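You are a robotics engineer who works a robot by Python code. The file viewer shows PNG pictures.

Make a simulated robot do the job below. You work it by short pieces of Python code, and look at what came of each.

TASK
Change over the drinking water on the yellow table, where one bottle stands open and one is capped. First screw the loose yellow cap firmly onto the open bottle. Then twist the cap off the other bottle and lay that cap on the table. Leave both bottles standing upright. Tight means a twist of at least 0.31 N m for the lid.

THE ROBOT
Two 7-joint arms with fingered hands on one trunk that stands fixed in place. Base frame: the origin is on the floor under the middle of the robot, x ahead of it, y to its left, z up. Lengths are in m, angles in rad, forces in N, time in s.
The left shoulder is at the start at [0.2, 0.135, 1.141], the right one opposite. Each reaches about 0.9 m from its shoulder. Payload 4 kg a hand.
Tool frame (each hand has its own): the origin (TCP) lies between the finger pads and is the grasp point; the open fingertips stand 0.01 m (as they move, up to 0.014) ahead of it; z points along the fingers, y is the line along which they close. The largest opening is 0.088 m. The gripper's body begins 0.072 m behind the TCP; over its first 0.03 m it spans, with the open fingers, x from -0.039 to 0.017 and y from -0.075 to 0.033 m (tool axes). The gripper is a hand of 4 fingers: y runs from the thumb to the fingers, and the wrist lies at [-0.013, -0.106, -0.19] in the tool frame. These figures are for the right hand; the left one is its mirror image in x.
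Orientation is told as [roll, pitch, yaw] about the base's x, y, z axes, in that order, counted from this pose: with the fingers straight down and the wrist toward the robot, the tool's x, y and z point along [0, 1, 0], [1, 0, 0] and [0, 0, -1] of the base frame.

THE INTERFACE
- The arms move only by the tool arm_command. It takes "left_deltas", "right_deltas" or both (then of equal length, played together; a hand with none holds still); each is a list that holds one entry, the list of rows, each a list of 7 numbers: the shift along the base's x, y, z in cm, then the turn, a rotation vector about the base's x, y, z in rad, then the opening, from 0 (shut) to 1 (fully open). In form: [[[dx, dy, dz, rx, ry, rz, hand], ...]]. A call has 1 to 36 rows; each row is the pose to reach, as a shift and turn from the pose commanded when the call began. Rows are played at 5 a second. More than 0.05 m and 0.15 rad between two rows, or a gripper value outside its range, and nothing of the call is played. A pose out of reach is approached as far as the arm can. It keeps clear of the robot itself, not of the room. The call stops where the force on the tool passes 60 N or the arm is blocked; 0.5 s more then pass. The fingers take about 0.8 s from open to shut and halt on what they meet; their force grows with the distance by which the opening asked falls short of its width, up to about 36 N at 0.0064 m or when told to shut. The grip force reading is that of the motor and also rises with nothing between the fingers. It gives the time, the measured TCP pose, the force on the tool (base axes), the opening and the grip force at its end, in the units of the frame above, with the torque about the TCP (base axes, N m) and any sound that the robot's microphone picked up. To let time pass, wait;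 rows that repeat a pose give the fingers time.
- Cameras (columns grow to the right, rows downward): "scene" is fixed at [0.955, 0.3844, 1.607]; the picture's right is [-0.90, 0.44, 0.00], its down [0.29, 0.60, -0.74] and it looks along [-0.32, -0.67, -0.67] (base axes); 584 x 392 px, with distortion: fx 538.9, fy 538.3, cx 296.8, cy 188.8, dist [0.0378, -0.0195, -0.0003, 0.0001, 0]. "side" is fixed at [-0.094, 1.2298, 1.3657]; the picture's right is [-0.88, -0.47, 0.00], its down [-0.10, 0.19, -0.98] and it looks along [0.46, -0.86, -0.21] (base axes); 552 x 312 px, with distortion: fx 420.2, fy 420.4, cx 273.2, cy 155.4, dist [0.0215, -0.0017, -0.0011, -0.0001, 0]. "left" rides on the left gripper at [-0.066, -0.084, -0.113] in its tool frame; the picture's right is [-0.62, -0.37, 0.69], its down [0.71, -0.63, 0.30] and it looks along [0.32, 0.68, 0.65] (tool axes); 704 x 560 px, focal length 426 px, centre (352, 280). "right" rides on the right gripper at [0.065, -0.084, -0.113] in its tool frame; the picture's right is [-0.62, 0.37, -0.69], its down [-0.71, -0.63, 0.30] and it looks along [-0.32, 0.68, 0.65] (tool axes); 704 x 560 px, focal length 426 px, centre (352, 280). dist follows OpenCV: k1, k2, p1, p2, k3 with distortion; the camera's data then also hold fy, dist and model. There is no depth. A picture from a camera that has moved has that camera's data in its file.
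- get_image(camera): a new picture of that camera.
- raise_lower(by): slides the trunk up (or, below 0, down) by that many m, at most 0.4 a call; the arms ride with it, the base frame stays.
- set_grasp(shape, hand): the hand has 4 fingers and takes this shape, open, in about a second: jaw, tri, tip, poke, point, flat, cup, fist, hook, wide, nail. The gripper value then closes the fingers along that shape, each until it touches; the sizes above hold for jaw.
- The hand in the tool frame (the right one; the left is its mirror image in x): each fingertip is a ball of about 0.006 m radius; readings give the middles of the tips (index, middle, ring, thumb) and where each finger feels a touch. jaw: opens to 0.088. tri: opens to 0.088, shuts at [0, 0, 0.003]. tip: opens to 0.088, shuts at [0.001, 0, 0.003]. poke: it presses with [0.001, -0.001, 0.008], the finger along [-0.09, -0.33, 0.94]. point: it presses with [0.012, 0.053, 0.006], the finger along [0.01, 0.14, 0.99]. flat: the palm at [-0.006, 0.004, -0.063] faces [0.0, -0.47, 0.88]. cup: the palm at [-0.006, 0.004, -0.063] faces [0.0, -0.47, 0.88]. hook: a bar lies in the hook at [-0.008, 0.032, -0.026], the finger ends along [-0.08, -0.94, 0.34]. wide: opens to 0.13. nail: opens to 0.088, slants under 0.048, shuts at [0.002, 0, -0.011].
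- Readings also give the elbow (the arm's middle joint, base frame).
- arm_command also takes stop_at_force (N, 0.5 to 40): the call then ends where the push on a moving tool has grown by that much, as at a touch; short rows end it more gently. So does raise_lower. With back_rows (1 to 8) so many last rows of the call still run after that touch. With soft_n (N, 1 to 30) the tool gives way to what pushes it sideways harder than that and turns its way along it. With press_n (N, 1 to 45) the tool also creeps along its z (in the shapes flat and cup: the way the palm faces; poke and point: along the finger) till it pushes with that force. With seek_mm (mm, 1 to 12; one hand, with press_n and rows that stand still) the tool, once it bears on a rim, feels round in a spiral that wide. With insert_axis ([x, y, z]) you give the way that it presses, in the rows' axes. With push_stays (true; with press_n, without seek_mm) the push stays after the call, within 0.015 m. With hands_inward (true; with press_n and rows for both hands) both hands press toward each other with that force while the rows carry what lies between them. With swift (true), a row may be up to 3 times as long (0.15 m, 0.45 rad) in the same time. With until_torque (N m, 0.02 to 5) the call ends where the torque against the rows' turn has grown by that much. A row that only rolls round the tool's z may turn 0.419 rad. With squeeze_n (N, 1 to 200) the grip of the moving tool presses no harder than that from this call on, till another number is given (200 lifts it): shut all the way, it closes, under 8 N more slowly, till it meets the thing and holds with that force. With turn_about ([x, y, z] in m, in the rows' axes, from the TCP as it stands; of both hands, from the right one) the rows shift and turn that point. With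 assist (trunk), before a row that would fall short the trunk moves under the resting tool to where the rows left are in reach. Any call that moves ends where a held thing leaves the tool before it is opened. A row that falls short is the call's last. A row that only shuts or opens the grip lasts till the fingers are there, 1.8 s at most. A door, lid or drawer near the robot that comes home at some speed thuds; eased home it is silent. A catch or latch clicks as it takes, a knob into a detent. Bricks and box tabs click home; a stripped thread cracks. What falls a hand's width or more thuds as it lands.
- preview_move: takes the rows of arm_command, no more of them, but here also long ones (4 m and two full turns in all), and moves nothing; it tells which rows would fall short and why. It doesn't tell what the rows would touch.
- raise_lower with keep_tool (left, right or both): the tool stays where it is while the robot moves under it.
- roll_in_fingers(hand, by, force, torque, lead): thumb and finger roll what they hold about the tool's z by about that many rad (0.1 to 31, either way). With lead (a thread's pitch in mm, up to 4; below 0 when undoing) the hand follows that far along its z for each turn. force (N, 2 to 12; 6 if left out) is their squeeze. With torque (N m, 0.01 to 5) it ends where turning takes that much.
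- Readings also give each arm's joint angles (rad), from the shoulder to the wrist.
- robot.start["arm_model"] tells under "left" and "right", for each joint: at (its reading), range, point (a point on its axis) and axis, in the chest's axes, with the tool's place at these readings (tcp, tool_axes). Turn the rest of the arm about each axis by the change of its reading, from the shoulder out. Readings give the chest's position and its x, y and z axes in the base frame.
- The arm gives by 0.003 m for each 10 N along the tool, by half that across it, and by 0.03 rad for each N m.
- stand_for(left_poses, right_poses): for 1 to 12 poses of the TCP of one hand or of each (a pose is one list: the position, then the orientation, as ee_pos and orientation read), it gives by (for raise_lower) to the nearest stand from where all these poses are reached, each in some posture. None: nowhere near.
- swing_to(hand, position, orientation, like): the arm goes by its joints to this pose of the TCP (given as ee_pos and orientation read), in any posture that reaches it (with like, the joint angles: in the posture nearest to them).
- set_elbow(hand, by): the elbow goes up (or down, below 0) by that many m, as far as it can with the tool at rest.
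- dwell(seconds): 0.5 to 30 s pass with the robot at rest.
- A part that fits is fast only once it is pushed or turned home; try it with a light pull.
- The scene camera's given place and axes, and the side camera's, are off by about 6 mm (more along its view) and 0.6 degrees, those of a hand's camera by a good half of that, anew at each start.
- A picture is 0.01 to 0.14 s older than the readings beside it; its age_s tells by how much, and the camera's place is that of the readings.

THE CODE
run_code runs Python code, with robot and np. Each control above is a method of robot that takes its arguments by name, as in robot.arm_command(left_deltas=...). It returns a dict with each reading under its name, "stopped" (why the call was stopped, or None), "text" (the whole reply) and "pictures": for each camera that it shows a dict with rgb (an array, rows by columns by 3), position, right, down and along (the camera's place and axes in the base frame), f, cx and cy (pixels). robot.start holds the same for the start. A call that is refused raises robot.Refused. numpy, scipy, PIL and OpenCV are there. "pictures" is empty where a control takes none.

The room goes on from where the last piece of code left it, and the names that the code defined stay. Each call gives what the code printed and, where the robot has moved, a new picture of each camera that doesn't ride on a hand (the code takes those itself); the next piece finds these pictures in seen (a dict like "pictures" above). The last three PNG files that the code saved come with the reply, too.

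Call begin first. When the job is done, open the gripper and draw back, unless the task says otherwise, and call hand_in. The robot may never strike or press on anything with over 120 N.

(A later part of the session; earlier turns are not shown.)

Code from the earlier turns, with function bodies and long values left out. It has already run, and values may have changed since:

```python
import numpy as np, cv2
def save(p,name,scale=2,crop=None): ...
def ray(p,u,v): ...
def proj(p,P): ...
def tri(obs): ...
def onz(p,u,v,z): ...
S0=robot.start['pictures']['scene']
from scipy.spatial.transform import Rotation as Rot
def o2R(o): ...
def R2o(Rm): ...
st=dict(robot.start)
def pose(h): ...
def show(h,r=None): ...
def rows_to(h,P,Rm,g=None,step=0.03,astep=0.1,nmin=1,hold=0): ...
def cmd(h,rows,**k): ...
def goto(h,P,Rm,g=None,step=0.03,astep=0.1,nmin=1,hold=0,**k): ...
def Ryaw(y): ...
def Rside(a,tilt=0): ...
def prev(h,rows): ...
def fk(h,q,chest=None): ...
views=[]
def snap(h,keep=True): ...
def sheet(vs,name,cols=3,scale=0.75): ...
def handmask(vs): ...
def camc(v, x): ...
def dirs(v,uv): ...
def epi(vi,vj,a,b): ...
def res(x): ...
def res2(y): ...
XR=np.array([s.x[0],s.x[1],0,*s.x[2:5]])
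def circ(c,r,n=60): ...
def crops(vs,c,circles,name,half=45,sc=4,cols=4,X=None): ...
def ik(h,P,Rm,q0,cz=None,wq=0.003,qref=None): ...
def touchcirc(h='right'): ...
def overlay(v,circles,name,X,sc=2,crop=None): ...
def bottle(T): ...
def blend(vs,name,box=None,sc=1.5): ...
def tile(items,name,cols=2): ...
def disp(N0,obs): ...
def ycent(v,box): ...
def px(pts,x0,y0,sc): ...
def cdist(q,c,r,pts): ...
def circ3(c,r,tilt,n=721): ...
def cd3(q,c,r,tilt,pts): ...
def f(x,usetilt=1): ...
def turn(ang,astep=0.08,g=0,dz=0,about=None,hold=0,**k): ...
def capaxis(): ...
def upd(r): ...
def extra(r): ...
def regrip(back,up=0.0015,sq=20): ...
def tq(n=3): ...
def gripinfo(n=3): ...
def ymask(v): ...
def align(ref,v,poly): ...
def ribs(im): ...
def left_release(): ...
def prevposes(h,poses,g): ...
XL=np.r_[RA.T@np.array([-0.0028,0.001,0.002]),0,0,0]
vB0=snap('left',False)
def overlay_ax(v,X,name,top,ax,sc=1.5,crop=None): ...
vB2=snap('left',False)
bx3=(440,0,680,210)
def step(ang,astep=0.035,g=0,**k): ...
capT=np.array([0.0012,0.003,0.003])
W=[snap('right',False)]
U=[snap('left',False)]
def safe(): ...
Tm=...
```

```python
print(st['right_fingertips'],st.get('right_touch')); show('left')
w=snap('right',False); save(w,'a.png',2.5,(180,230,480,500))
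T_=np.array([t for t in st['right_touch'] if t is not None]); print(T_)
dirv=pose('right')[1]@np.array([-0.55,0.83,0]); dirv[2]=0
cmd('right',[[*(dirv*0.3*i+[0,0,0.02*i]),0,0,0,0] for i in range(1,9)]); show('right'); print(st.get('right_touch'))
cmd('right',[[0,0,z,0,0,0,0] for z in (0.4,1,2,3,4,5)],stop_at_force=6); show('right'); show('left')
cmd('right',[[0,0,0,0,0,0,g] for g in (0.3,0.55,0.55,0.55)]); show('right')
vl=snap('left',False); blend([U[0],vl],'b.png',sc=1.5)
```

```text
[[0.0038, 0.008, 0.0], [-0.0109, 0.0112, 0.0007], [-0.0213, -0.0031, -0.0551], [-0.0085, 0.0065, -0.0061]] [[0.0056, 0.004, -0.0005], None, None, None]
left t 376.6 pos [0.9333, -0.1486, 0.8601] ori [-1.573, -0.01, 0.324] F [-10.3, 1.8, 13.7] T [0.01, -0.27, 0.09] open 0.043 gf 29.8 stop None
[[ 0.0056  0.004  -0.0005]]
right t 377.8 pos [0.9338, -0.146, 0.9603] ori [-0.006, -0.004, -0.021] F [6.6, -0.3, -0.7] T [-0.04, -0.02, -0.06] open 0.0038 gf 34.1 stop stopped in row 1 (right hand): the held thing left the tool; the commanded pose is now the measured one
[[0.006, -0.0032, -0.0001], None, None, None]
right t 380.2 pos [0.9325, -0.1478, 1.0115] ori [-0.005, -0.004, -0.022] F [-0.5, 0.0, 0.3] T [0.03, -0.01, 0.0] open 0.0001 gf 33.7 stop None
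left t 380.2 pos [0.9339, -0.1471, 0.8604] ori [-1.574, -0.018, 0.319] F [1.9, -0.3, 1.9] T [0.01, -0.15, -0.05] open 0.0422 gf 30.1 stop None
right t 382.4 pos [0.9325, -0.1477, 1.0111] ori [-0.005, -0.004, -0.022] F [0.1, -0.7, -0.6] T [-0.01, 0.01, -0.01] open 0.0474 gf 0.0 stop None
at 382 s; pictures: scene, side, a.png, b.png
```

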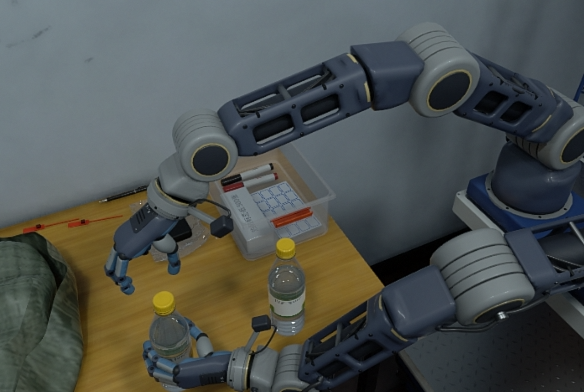

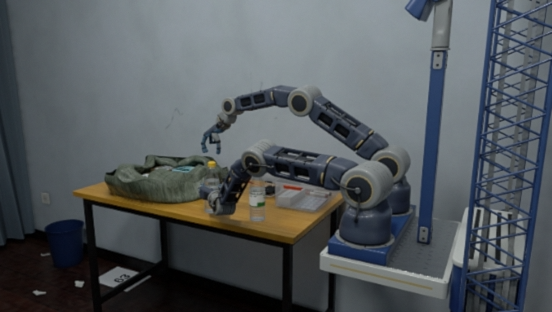

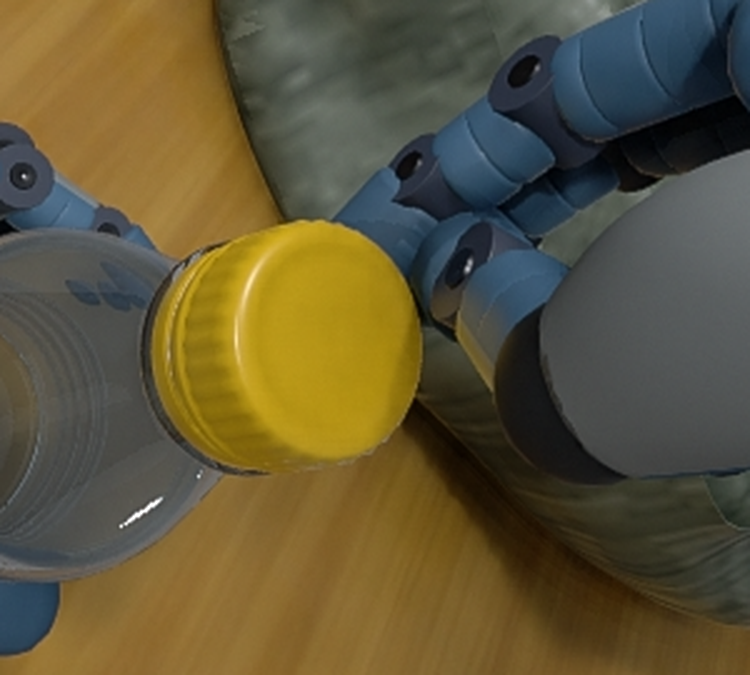

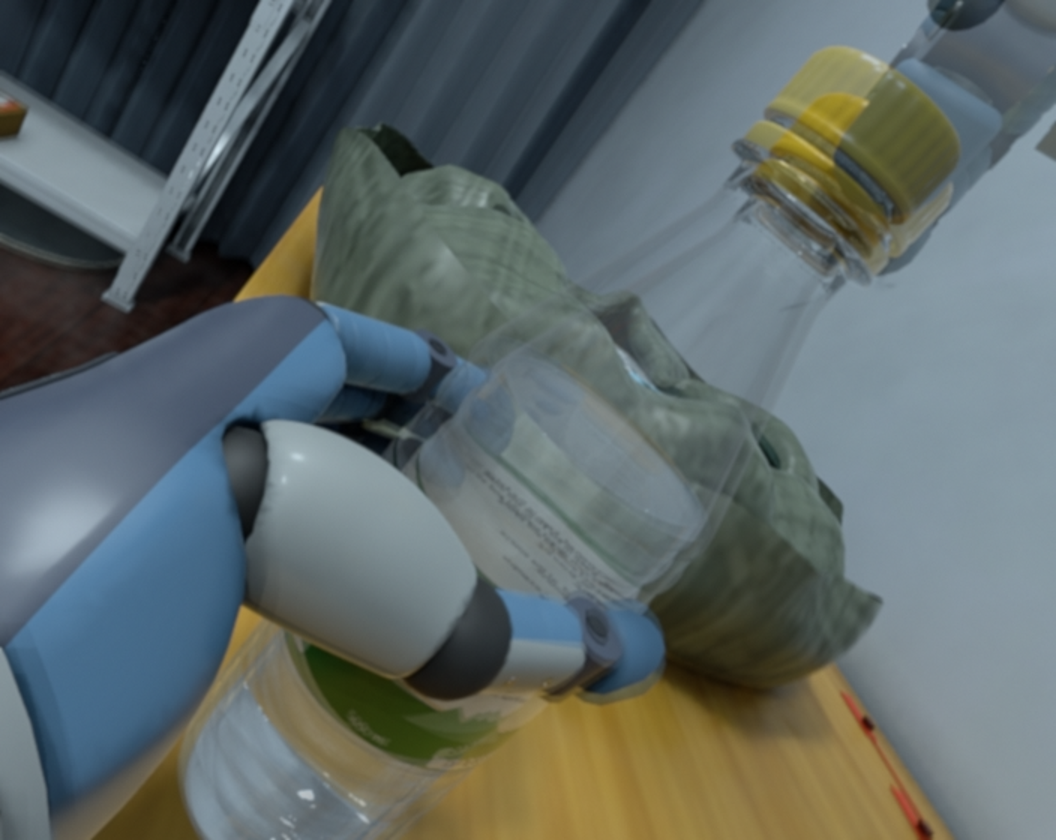

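```python
for sq in (18,10,5):
    cmd('left',[[0,0,0,0,0,0,0]]*3,squeeze_n=sq)
cmd('left',[[0,0,0,0,0,0,g] for g in (0.64,0.67,0.69,0.71,0.73,0.76,0.8,0.85,0.85,0.85)]); show('left'); print(st.get('left_touch'))
upd(robot.dwell(seconds=1))
vl=snap('left',False); print(ycent(vl,bx3),ycent(vB2,bx3)); w=snap('right',False)
tile([(vB0,(130,0,704,560),1.3),(vl,(130,0,704,560),1.3)],'b.png')
c_=np.array([0.928,-0.14,0.97]); crops([w],c_,[(c_,0.0145)],'a.png',half=75,sc=4,cols=1)
def RsideR(a,pitch=0):
    z=np.array([np.cos(a),np.sin(a),0]);x=np.array([0,0,1.]);y=np.cross(z,x)
    return Rot.from_rotvec(-y*pitch).as_matrix()@np.stack([x,y,z],1)
print(RsideR(1.2,0.2))
for a in (0.9,1.1,1.3,1.5,1.6):
    best=[ik('right',np.array([0.93,-0.143,0.961]),RsideR(a),np.array([0.2,0.9,0,1.3,s5,s6,s7]),qref=[0,.8,0,1.9,0,0,0]) for s5,s6,s7 in [(0,-1,-1.5),(0,-1,1.5),(0,1,1.5),(0,1,-1.5),(1.5,1,-2.5),(-1.5,-1,0)]]
    best.sort(key=lambda b:b[1]*100+np.abs(b[0]).sum()); qq,e,pts=best[0]; print(a,qq,round(e,4),pts[3],pts[5])
```

```text
left t 388.0 pos [0.9338, -0.1479, 0.8606] ori [-1.573, -0.016, 0.319] F [0.7, 0.2, 0.4] T [0.0, -0.02, -0.02] open 0.0769 gf 0.0 stop None
None
(array([560.3465,  93.5549]), np.int64(5868)) (array([565.3587, 124.3982]), np.int64(6095))
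[[ 0.072   0.932   0.3551]
 [ 0.1852 -0.3624  0.9135]
 [ 0.9801 -0.     -0.1987]]
0.9 [ 0.2352  1.0398  0.099   1.5153 -0.5243 -1.0079  1.7757] 0.0 [ 0.5202 -0.2081  1.1925] [ 0.729  -0.2258  0.9484]
1.1 [ 0.2625  1.0929  0.0523  1.3762 -0.8304 -1.0428  2.014 ] 0.0 [ 0.525  -0.2205  1.1747] [ 0.7495 -0.2641  0.9484]
1.3 [ 0.3283  1.1785  0.1021  1.1736  1.9886  1.0796 -0.9154] 0.0 [ 0.5288 -0.2433  1.1455] [ 0.7772 -0.2976  0.9484]
1.5 [ 0.3595  1.3085  0.1447  0.877   1.6962  1.1712 -0.6645] 0.0 [ 0.5357 -0.2557  1.0999] [ 0.8109 -0.3248  0.9484]
1.6 [ 0.3557  1.4105  0.1562  0.6482  1.5718  1.2467 -0.5075] 0.0 [ 0.5401 -0.2555  1.0632] [ 0.8297 -0.3358  0.9484]
at 389 s; pictures: scene, side, b.png, a.png
```

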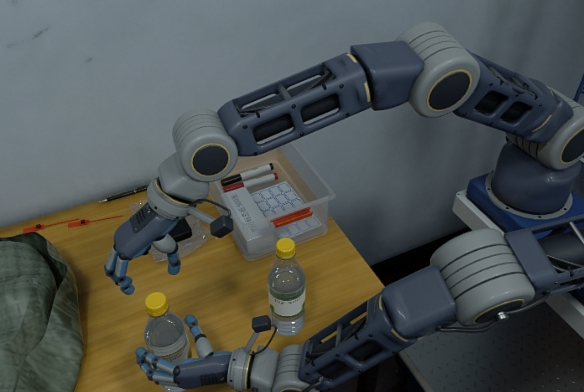

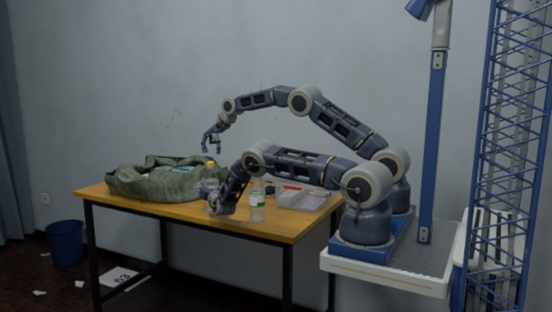

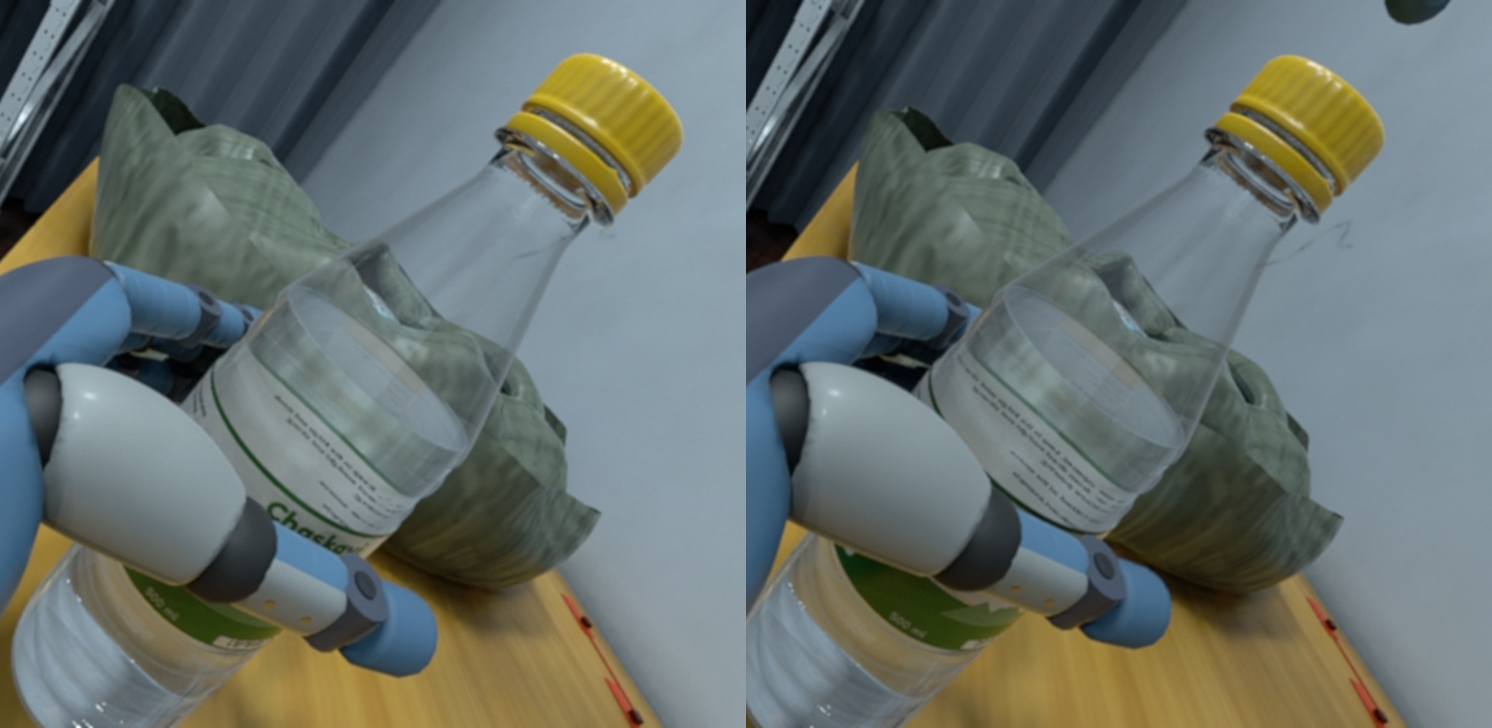

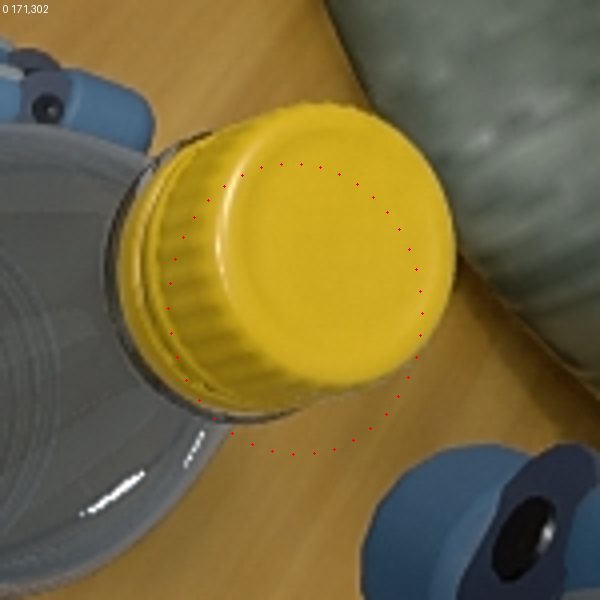

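```python
ctB3=onz(camc(w,XR),333/4+171-.5,243/4+302-.5,0.970); print(ctB3)
goto('right',[0.90,-0.17,1.04],Ryaw(0.0),g=0.55,step=0.015)
R1=Rside(-1.1); G1=np.array([*ctB3[:2],0.856])-R1@np.array([0,0.0025,-0.003])
cmd('left',[[0,0,0,0,0,0,1]]*2)
goto('left',G1,R1,g=1,step=0.004,astep=0.04,hold=2,stop_at_force=4); print(st.get('left_touch'))
vB3=snap('left',False); print(ycent(vB3,bx3),ycent(vB0,bx3))
blend([vB0,vB3],'b.png',sc=1.5)
```

```text
[ 0.9354 -0.139   0.97  ]
right t 390.2 pos [0.8997, -0.1697, 1.0394] ori [-0.006, -0.003, -0.002] F [-0.3, -0.1, 0.0] T [-0.02, 0.03, 0.01] open 0.0474 gf 0.1 stop None
left t 392.8 pos [0.9348, -0.1435, 0.856] ori [-1.569, -0.001, 0.475] F [0.1, -0.3, -0.2] T [-0.02, 0.03, -0.03] open 0.0863 gf 0.1 stop None
None
(array([587.9738,  91.5907]), np.int64(6135)) (array([592.3846,  94.0269]), np.int64(6097))
at 393 s; pictures: scene, side, b.png
```

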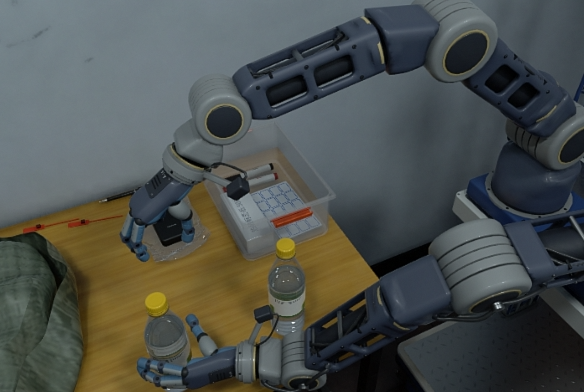

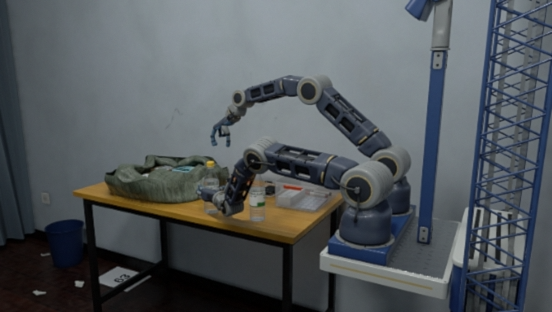

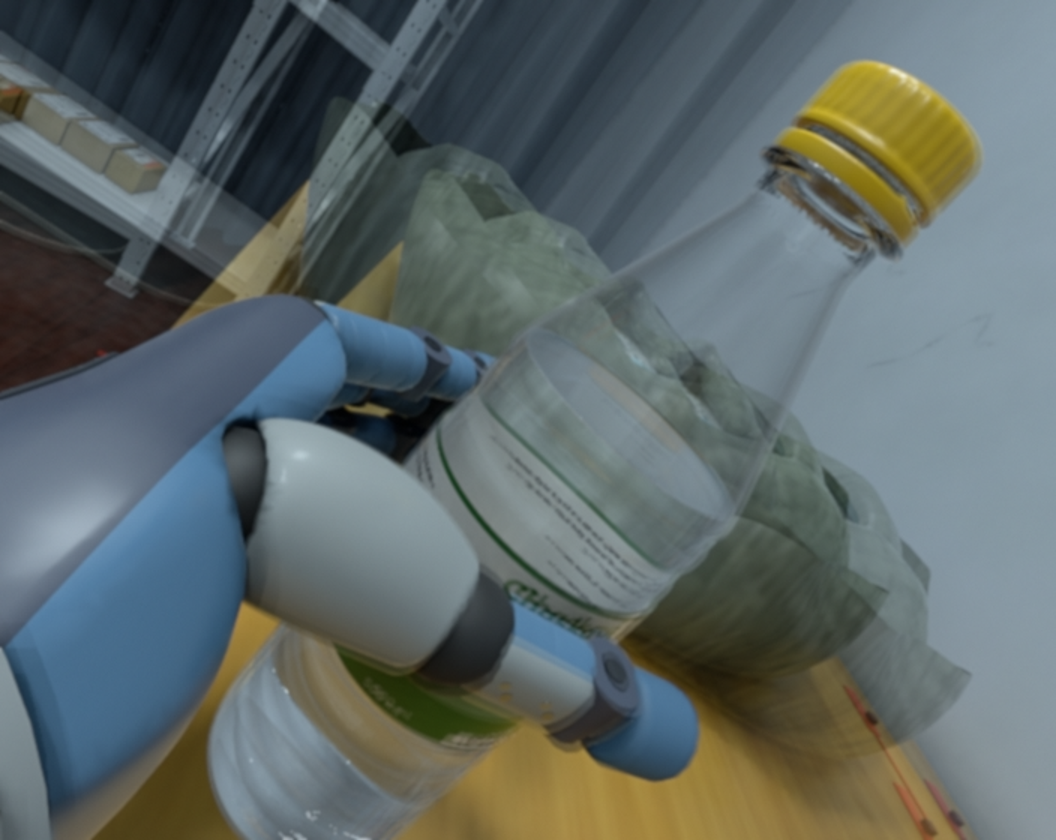

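```python
cmd('left',[[0,0,0,0,0,0,g] for g in (0.92,0.86,0.8,0.76,0.72,0.69,0.66,0.6,0.5,0.5)],squeeze_n=6); print(ycent(snap('left',False),bx3))
for sq in (12,22):
    cmd('left',[[0,0,0,0,0,0,0.0]]*3,squeeze_n=sq); print(ycent(snap('left',False),bx3))
cmd('left',[[0,0,z,0,0,0,0] for z in (0.2,0.4,0.7,0.7)]); show('left'); print(ycent(snap('left',False),bx3))
R2=Rside(-1.38); B2=np.array([0.923,-0.148]); G2=np.array([*B2,0.862])-R2@np.array([0,0.0025,-0.003])
goto('left',G2,R2,g=0,step=0.003,astep=0.03,hold=1); print(ycent(snap('left',False),bx3),st['left_joint angles'])
cmd('left',[[0,0,-0.07*i,0,0,0,0] for i in range(1,18)],stop_at_force=5); show('left')
for sq in (10,5):
    cmd('left',[[0,0,0,0,0,0,0]]*3,squeeze_n=sq)
cmd('left',[[0,0,0,0,0,0,g] for g in (0.64,0.67,0.69,0.71,0.73,0.76,0.8,0.85,0.85,0.85)]); show('left')
vB4=snap('left',False); print(ycent(vB4,bx3)); w=snap('right',False)
c_=np.array([*B2,0.97]); crops([w],c_,[(c_,0.0145)],'a.png',half=75,sc=4,cols=1); blend([vB0,vB4],'b.png',sc=1.5)
```

```text
(array([607.8394, 101.4602]), np.int64(6602))
(array([589.0561,  87.0152]), np.int64(6528))
(array([589.7132,  81.6271]), np.int64(6924))
left t 398.9 pos [0.9348, -0.1428, 0.8626] ori [-1.569, -0.001, 0.475] F [-0.8, -0.5, -4.1] T [-0.01, 0.02, 0.0] open 0.0523 gf 21.9 stop None
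(array([582.5779,  82.3636]), np.int64(7821))
left t 401.6 pos [0.9204, -0.1526, 0.8611] ori [-1.57, 0.001, 0.187] F [0.0, 0.2, -4.2] T [-0.03, -0.02, 0.0] open 0.0496 gf 22.3 stop None
(array([568.8196,  70.4711]), np.int64(7827)) [-0.068, 1.393, 0.269, 1.084, -0.803, -0.895, 1.822]
left t 404.1 pos [0.9212, -0.1527, 0.8587] ori [-1.569, 0.003, 0.187] F [0.0, -1.5, -1.3] T [-0.03, -0.02, -0.02] open 0.0495 gf 22.2 stop stopped in row 10 (left hand): the force on the tool changed by as much as was asked; the commanded pose now lies on the row's line, as far along as the tool got
left t 408.5 pos [0.9204, -0.1514, 0.8575] ori [-1.569, 0.004, 0.187] F [-0.6, 0.2, -0.3] T [0.01, 0.03, -0.02] open 0.0745 gf 0.0 stop None
(array([592.9613, 114.0568]), np.int64(5845))
at 409 s; pictures: scene, side, a.png, b.png
```

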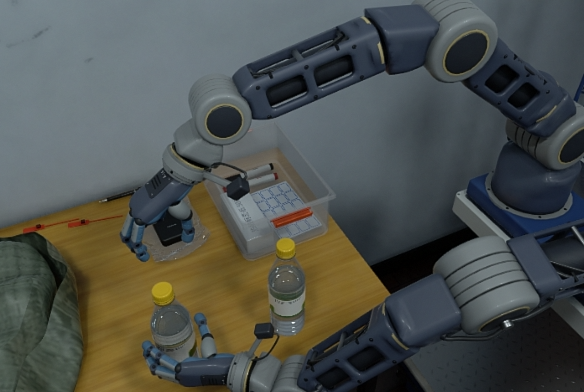

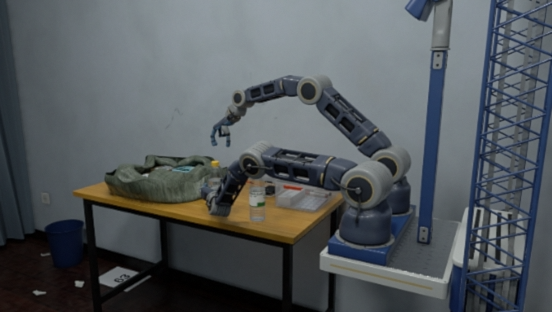

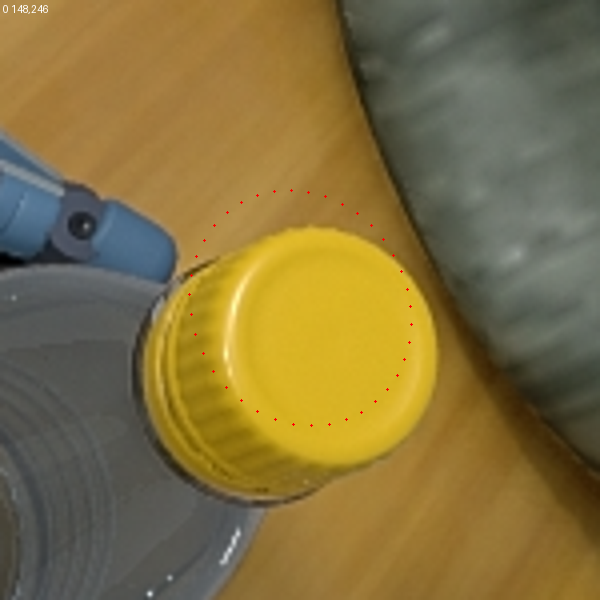

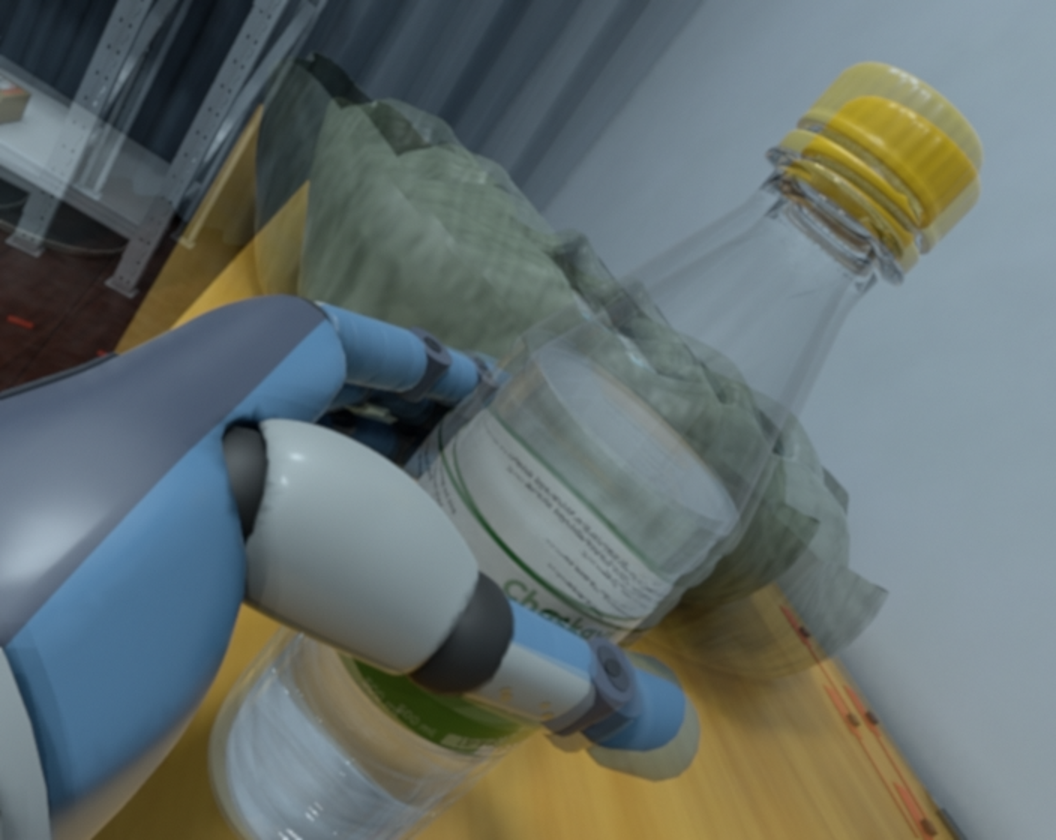

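```python
ctB4=onz(camc(w,XR),329/4+148-.5,346/4+246-.5,0.970); print(ctB4)
goto('right',[0.86,-0.21,1.10],Ryaw(0.3),g=0.55,step=0.02)
rows=rows_to('right',[0.88,-0.23,1.08],RsideR(1.3),0.55,0.02,0.08,hold=1); print(len(rows),prev('right',rows))
```

```text
[ 0.9213 -0.1533  0.97  ]
right t 409.9 pos [0.8595, -0.2108, 1.1021] ori [0.0, -0.002, 0.297] F [-0.3, -0.2, -0.3] T [0.01, -0.01, 0.0] open 0.0474 gf 0.1 stop None
22 every row is in reach
right fingertips at the last pose, as now bent (base frame): [[0.91, -0.235, 1.085], [0.91, -0.235, 1.071], [0.862, -0.274, 1.057], [0.851, -0.22, 1.078]]
at 410 s; pictures: scene, side
```

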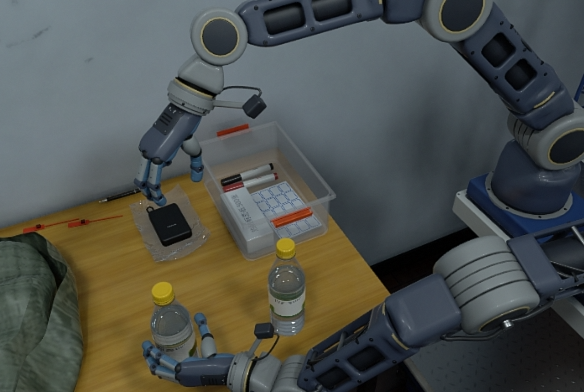

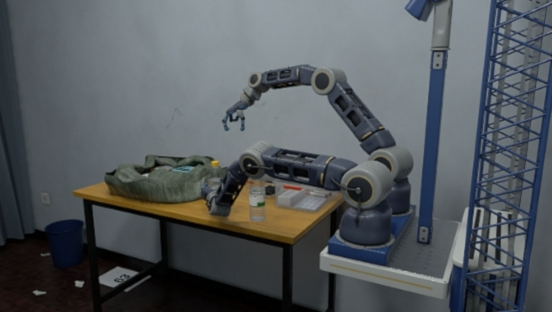

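```python
r=cmd('right',rows); show('right'); print(st['right_joint angles'],st['right_elbow'],extra(r)); show('left')
upd(robot.set_grasp(shape='tip',hand='right')); print(st['right_fingertips'])
for g in (0.6,0.33):
    cmd('right',[[0,0,0,0,0,0,g]]*3); print(st['right_opening'],st['right_fingertips'])
w=snap('right',False); Sx=robot.get_image(camera='scene')['pictures']['scene']; vl=snap('left',False)
save(w,'a.png',1.5); u=proj(Sx,pose('right')[0])[0].astype(int); save(Sx,'b.png',7,(u[0]-50,u[1]-80,u[0]+100,u[1]+40))
```

```text
right t 414.8 pos [0.8803, -0.231, 1.0783] ori [1.57, -0.003, -0.265] F [0.3, -0.1, 0.2] T [-0.03, 0.0, -0.04] open 0.0474 gf 0.2 stop None
[0.838, 1.035, 0.723, 1.319, 1.424, 0.822, -0.754] [0.4341, -0.3602, 1.2016] ["right joints allow a turn about the tool's z of: [1.396, -1.222]"]
left t 414.8 pos [0.9204, -0.1517, 0.8575] ori [-1.568, 0.004, 0.187] F [-1.1, -0.8, 0.1] T [0.01, 0.01, 0.01] open 0.0745 gf 0.0 stop None
[[0.0017, 0.0491, 0.0018], [-0.0067, -0.0032, -0.0369], [-0.0214, -0.0054, -0.0463], [0.0004, -0.0494, 0.0015]]
0.052 [[0.0004, 0.0319, 0.0027], [-0.0071, -0.0029, -0.0394], [-0.0214, -0.0054, -0.0463], [0.0, -0.0328, 0.0025]]
0.0298 [[0.0006, 0.0198, 0.0029], [-0.0071, -0.0029, -0.0394], [-0.0211, -0.006, -0.0464], [0.0001, -0.0211, 0.0019]]
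at 419 s; pictures: scene, side, a.png, b.png
```

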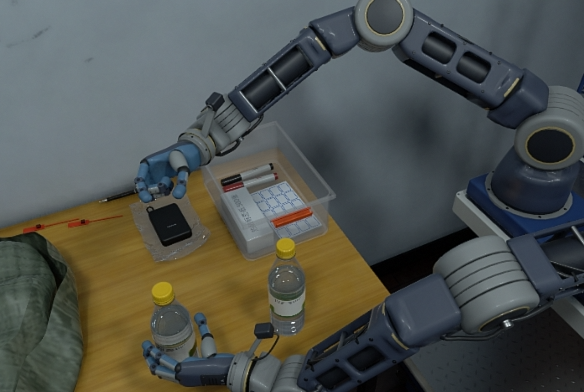

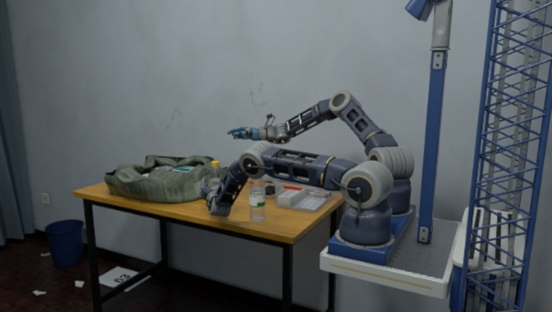

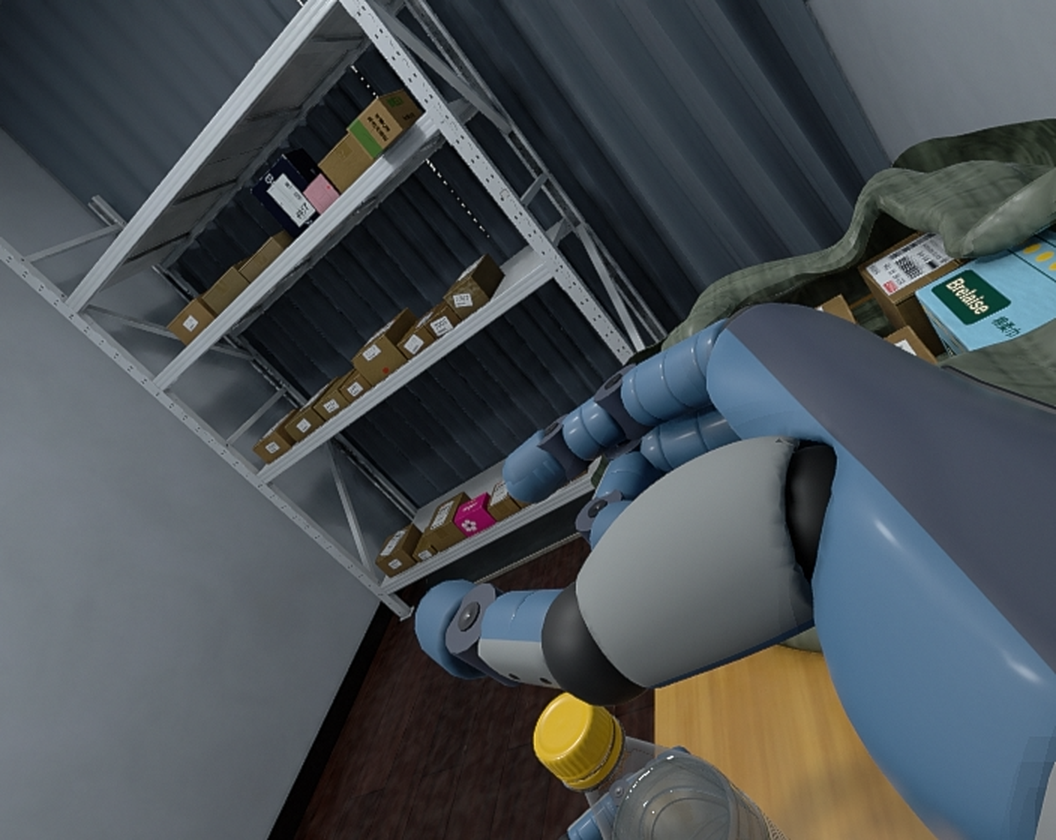

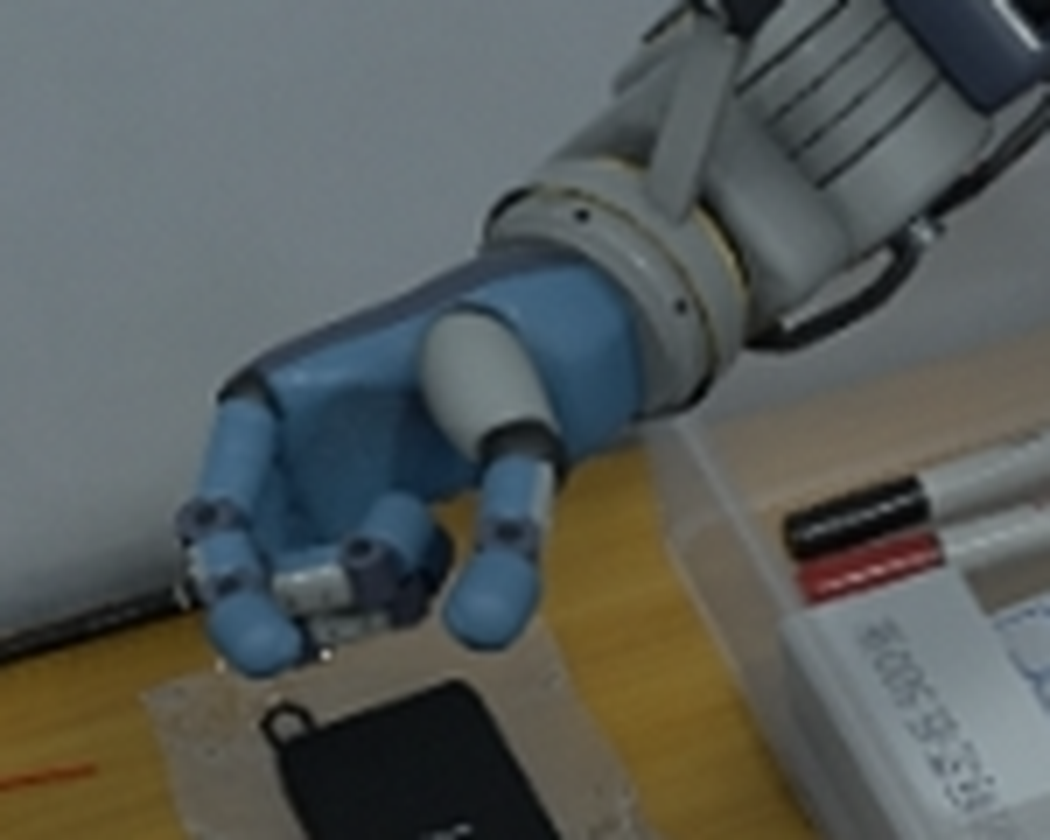

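```python
p,Rm=pose('right'); qr=camc(w,XR)
def sp(x,y): return np.array([x/7+u[0]-50-.5,y/7+u[1]-80-.5])
tips=np.array(st['right_fingertips'])
bs=proj(Sx,p+Rm@tips[0])[0]-sp(258,640); bs2=proj(Sx,p+Rm@tips[3])[0]-sp(487,610); print(bs,bs2); bs=(bs+bs2)/2
for n,a,b in [('mid DIP',(598,508),(360,553)),('idx DIP',(553,432),(232,580)),('idx PIP',(620,383),(205,518)),('thumb IP',(470,615),(508,530)),('idx tip',(530,478),(258,640)),('thumb tip',(447,625),(487,610))]:
    X,e=tri([(qr,a[0]/1.5-.5,a[1]/1.5-.5),(Sx,*(sp(*b)+bs))]); print(n,Rm.T@(X-p),e)
```

```text
[-0.1021 -7.2804] [-4.0788 -6.6021]
mid DIP [-0.0031  0.0035 -0.0264] [0.001, 0.001]
idx DIP [ 0.0066  0.0272 -0.0101] [0.0002, 0.0002]
idx PIP [ 0.008   0.0334 -0.0305] [0.0008, 0.0008]
thumb IP [ 0.007  -0.0293 -0.0156] [0.0005, 0.0005]
idx tip [-0.0005  0.0226  0.0021] [0.0003, 0.0003]
thumb tip [ 0.0005 -0.0241  0.0022] [0.0, 0.0]
at 419 s; pictures: none, as the robot has not moved
```

```python
print('latch',tri([(S0,292,216),(camc(views[0],XR),352/1.5,492/1.5),(camc(views[1],XR),300/1.3,537/1.3)]))
Rl=pose('left')[1]; Gl=np.array([*ctB4[:2],0.860])-Rl@np.array([0,0.0025,-0.003])
goto('left',Gl,Rl,g=0.85,step=0.003,hold=2); v5=snap('left',False); print(ycent(v5,bx3))
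cmd('left',[[0,0,0,0,0,0,g] for g in (0.8,0.76,0.72,0.69,0.66,0.6,0.5,0.5)],squeeze_n=6); print(ycent(snap('left',False),bx3))
for sq in (12,20,31):
    cmd('left',[[0,0,0,0,0,0,0.0]]*3,squeeze_n=sq); print(ycent(snap('left',False),bx3))
for i in range(8):
    cmd('left',[[0,0,-0.15,0,0,0,0]]*3); print(st['left_mean force'],st['left_ee_pos'])
    if st['left_mean force'][2]>11: break
print(ycent(snap('left',False),bx3))
PT=0.1; Cc=np.array([*ctB4[:2],0.960])
print(prevposes('right',[(Cc+[0,0,0.05]-0.03*RsideR(1.15,PT)[:,2],RsideR(1.15,PT))]+[(Cc,RsideR(a,PT)) for a in (1.15,1.05,1.2,1.3,1.4,1.5,1.6,1.7)],0.55))
```

```text
latch (array([ 0.6363, -0.306 ,  0.8495]), [0.0062, 0.0037, 0.0026])
left t 419.6 pos [0.9202, -0.1571, 0.8596] ori [-1.569, 0.004, 0.187] F [0.0, 0.0, 0.5] T [0.01, 0.02, -0.03] open 0.0745 gf 0.0 stop None
(array([575.0726, 108.0464]), np.int64(6060))
(array([578.9503, 108.0212]), np.int64(6216))
(array([577.7681, 107.3518]), np.int64(6145))
(array([578.6349, 107.0244]), np.int64(6273))
(array([573.5439, 104.0164]), np.int64(6155))
[0.4, -0.8, 2.54] [0.9201, -0.1573, 0.8592]
[0.0, -0.54, 5.17] [0.9193, -0.1573, 0.86]
[0.02, -0.41, 6.62] [0.9194, -0.1574, 0.8596]
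[-0.47, -0.8, 9.07] [0.9195, -0.1581, 0.8582]
[-0.67, -1.33, 11.63] [0.9197, -0.1579, 0.8578]
(array([580.2981,  99.5466]), np.int64(6182))
every row is in reach
right fingertips at the last pose, as now bent (base frame): [[0.941, -0.147, 0.959], [0.924, -0.193, 0.957], [0.921, -0.201, 0.943], [0.9, -0.153, 0.96]]
at 428 s; pictures: scene, side
```

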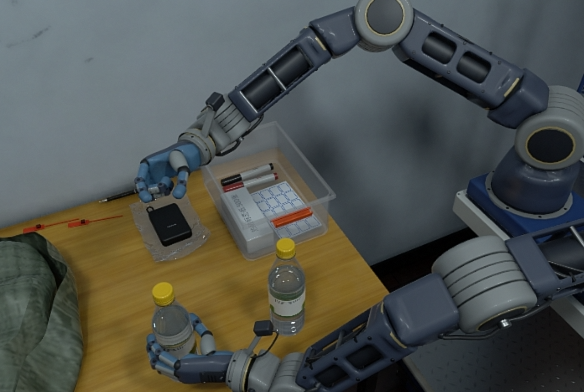

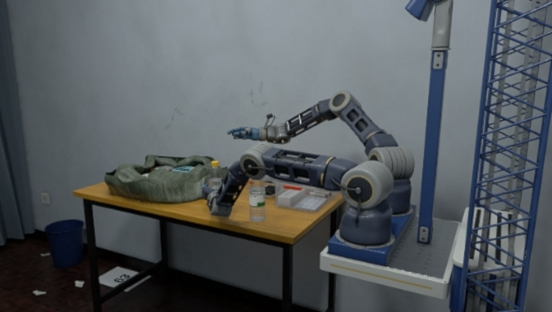

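```python
a0=1.1; Rs=RsideR(a0,PT); zs=Rs[:,2].copy(); zs[2]=0
goto('right',Cc+[0,0,0.06]-0.035*zs,Rs,g=0.65,step=0.015,astep=0.05)
goto('right',Cc-0.03*zs,Rs,g=0.65,step=0.008,hold=2,stop_at_force=4); print(st['right_joint angles'],st['right_elbow']); show('left')
w=snap('right',False); vl=snap('left',False)
overlay(w,[([*ctB4[:2],0.970],0.0145)],'a.png',XR,3,(150,200,520,500)); save(vl,'b.png',3.5,(420,0,704,260))
```

```text
right t 429.6 pos [0.9051, -0.1828, 1.0183] ori [1.47, 0.004, -0.476] F [-0.5, 0.1, 0.3] T [-0.01, -0.01, 0.04] open 0.0553 gf 0.3 stop None
right t 432.5 pos [0.9076, -0.1805, 0.9603] ori [1.473, -0.003, -0.467] F [0.3, 0.4, -0.6] T [0.02, -0.03, 0.0] open 0.0553 gf 0.0 stop None
[0.756, 1.182, 0.75, 1.459, 1.932, 0.621, -1.431] [0.4681, -0.3533, 1.1529]
left t 432.5 pos [0.9197, -0.1579, 0.8577] ori [-1.576, -0.005, 0.186] F [-1.3, -1.5, 11.9] T [0.04, -0.02, 0.01] open 0.0451 gf 30.6 stop None
at 433 s; pictures: scene, side, a.png, b.png
```

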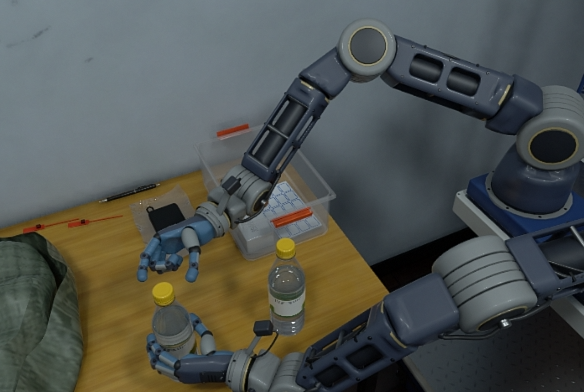

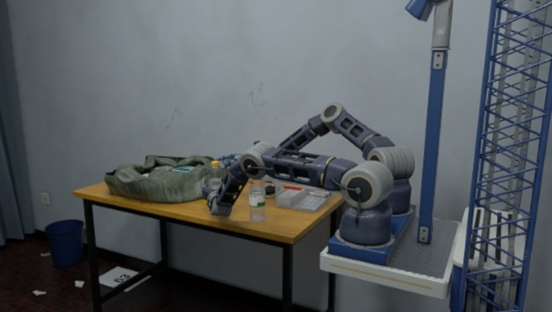

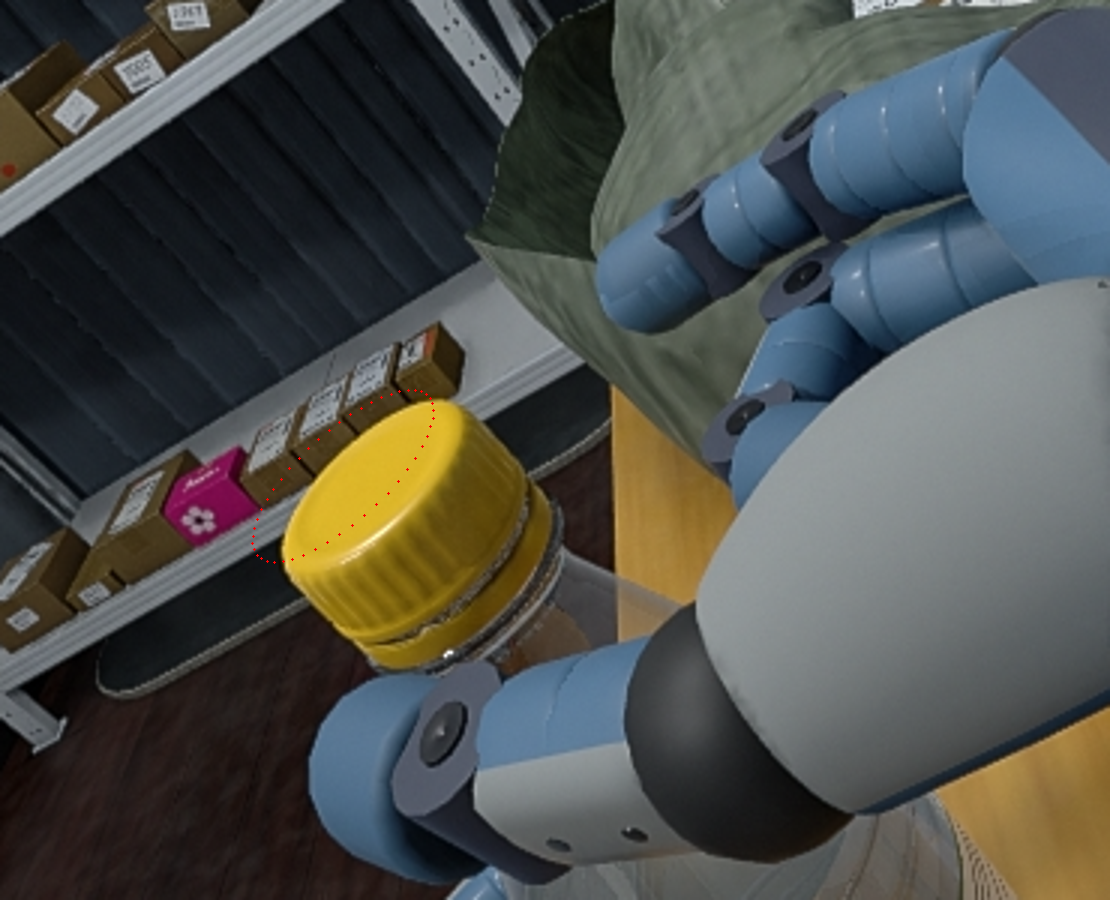

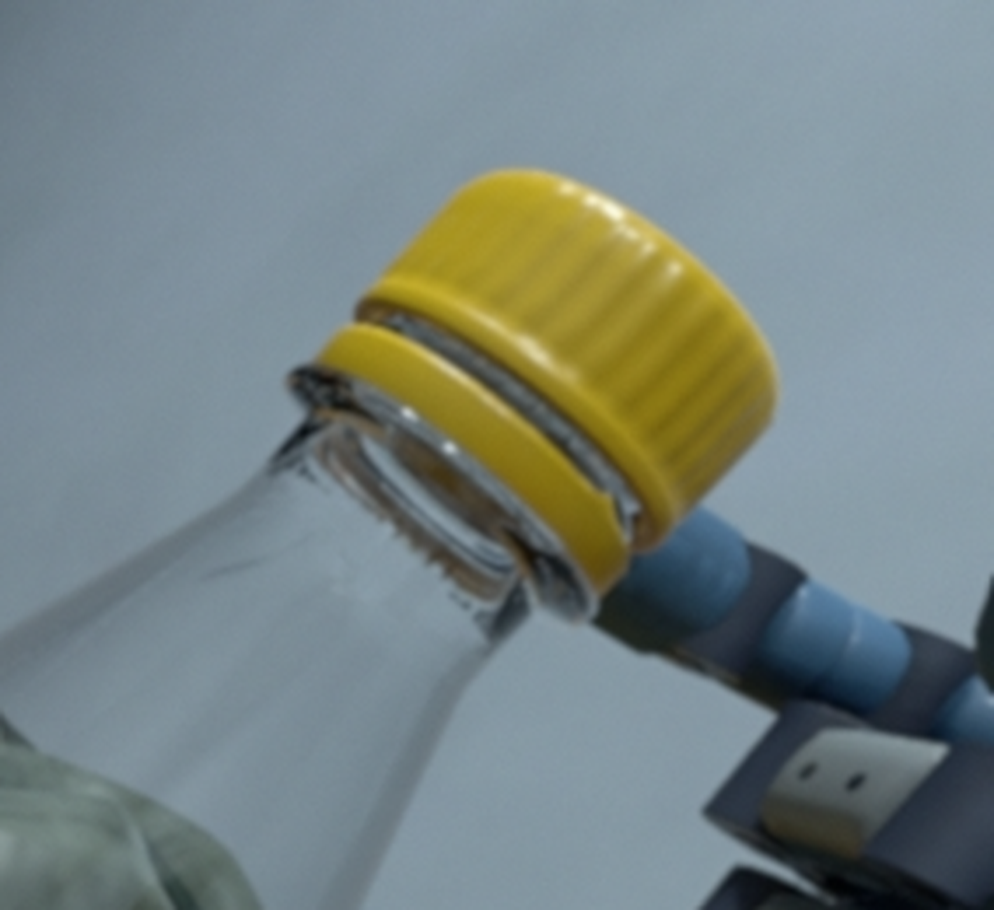

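```python
p,Rm=pose('right'); tips=np.array(st['right_fingertips']); qr=camc(w,XR); ql=camc(vl,XL)
Pi=p+Rm@tips[0]
ri=px([(648,285)],150,200,3)[0]; li=px([(682,570)],420,0,3.5)[0]
br=proj(qr,Pi)[0]-ri; bl=proj(ql,Pi)[0]-li; print(br,bl,proj(qr,p+Rm@tips[3])[0]-px([(385,770)],150,200,3)[0])
X,e=tri([(qr,*(px([(405,520)],150,200,3)[0]+br)),(ql,*(px([(566,358)],420,0,3.5)[0]+bl))]); print(X,e,Rm.T@(X-p),X-p)
```

```text
[-3.1113  8.8018] [-13.1294  10.16  ] [ 5.4837 -1.5127]
[ 0.9227 -0.1498  0.9571] [0.0017, 0.0017] [ 0.0002 -0.0003  0.0344] [ 0.0151  0.0307 -0.0032]
at 433 s; pictures: none, as the robot has not moved
```

```python
dv=(X-p)-0.002*Rm[:,2]
r=cmd('right',[[*(dv*100*i/12),0,0,0,0.65] for i in list(range(1,13))+[12]],stop_at_force=3); show('right'); print(st.get('right_touch'))
w=snap('right',False); vl=snap('left',False)
cmd('right',[[0,0,0,0,0,0,g] for g in (0.55,0.45,0.39,0.34,0.3,0,0,0)],squeeze_n=8); show('right'); print(st['right_fingertips'],st.get('right_touch'))
w3=snap('right',False); vl3=snap('left',False)
tile([(w,(220,240,480,470),2.7),(w3,(220,240,480,470),2.7),(vl,(444,0,704,230),2.7),(vl3,(444,0,704,230),2.7)],'b.png')
```

```text
right t 435.3 pos [0.9218, -0.1524, 0.959] ori [1.473, 0.0, -0.465] F [0.3, -1.1, 0.0] T [0.01, -0.04, 0.0] open 0.0553 gf 0.0 stop None
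None
right t 438.0 pos [0.9221, -0.1513, 0.9584] ori [1.475, -0.002, -0.466] F [0.0, 1.7, -0.3] T [0.01, 0.0, -0.01] open 0.0254 gf 7.9 stop None
[[0.0002, 0.0176, 0.0025], [-0.0072, -0.003, -0.0477], [-0.0205, -0.0044, -0.053], [0.0008, -0.0189, 0.0023]] [[0.0, 0.0144, 0.0013], None, None, [0.0002, -0.0158, -0.0001]]
at 438 s; pictures: scene, side, b.png
```

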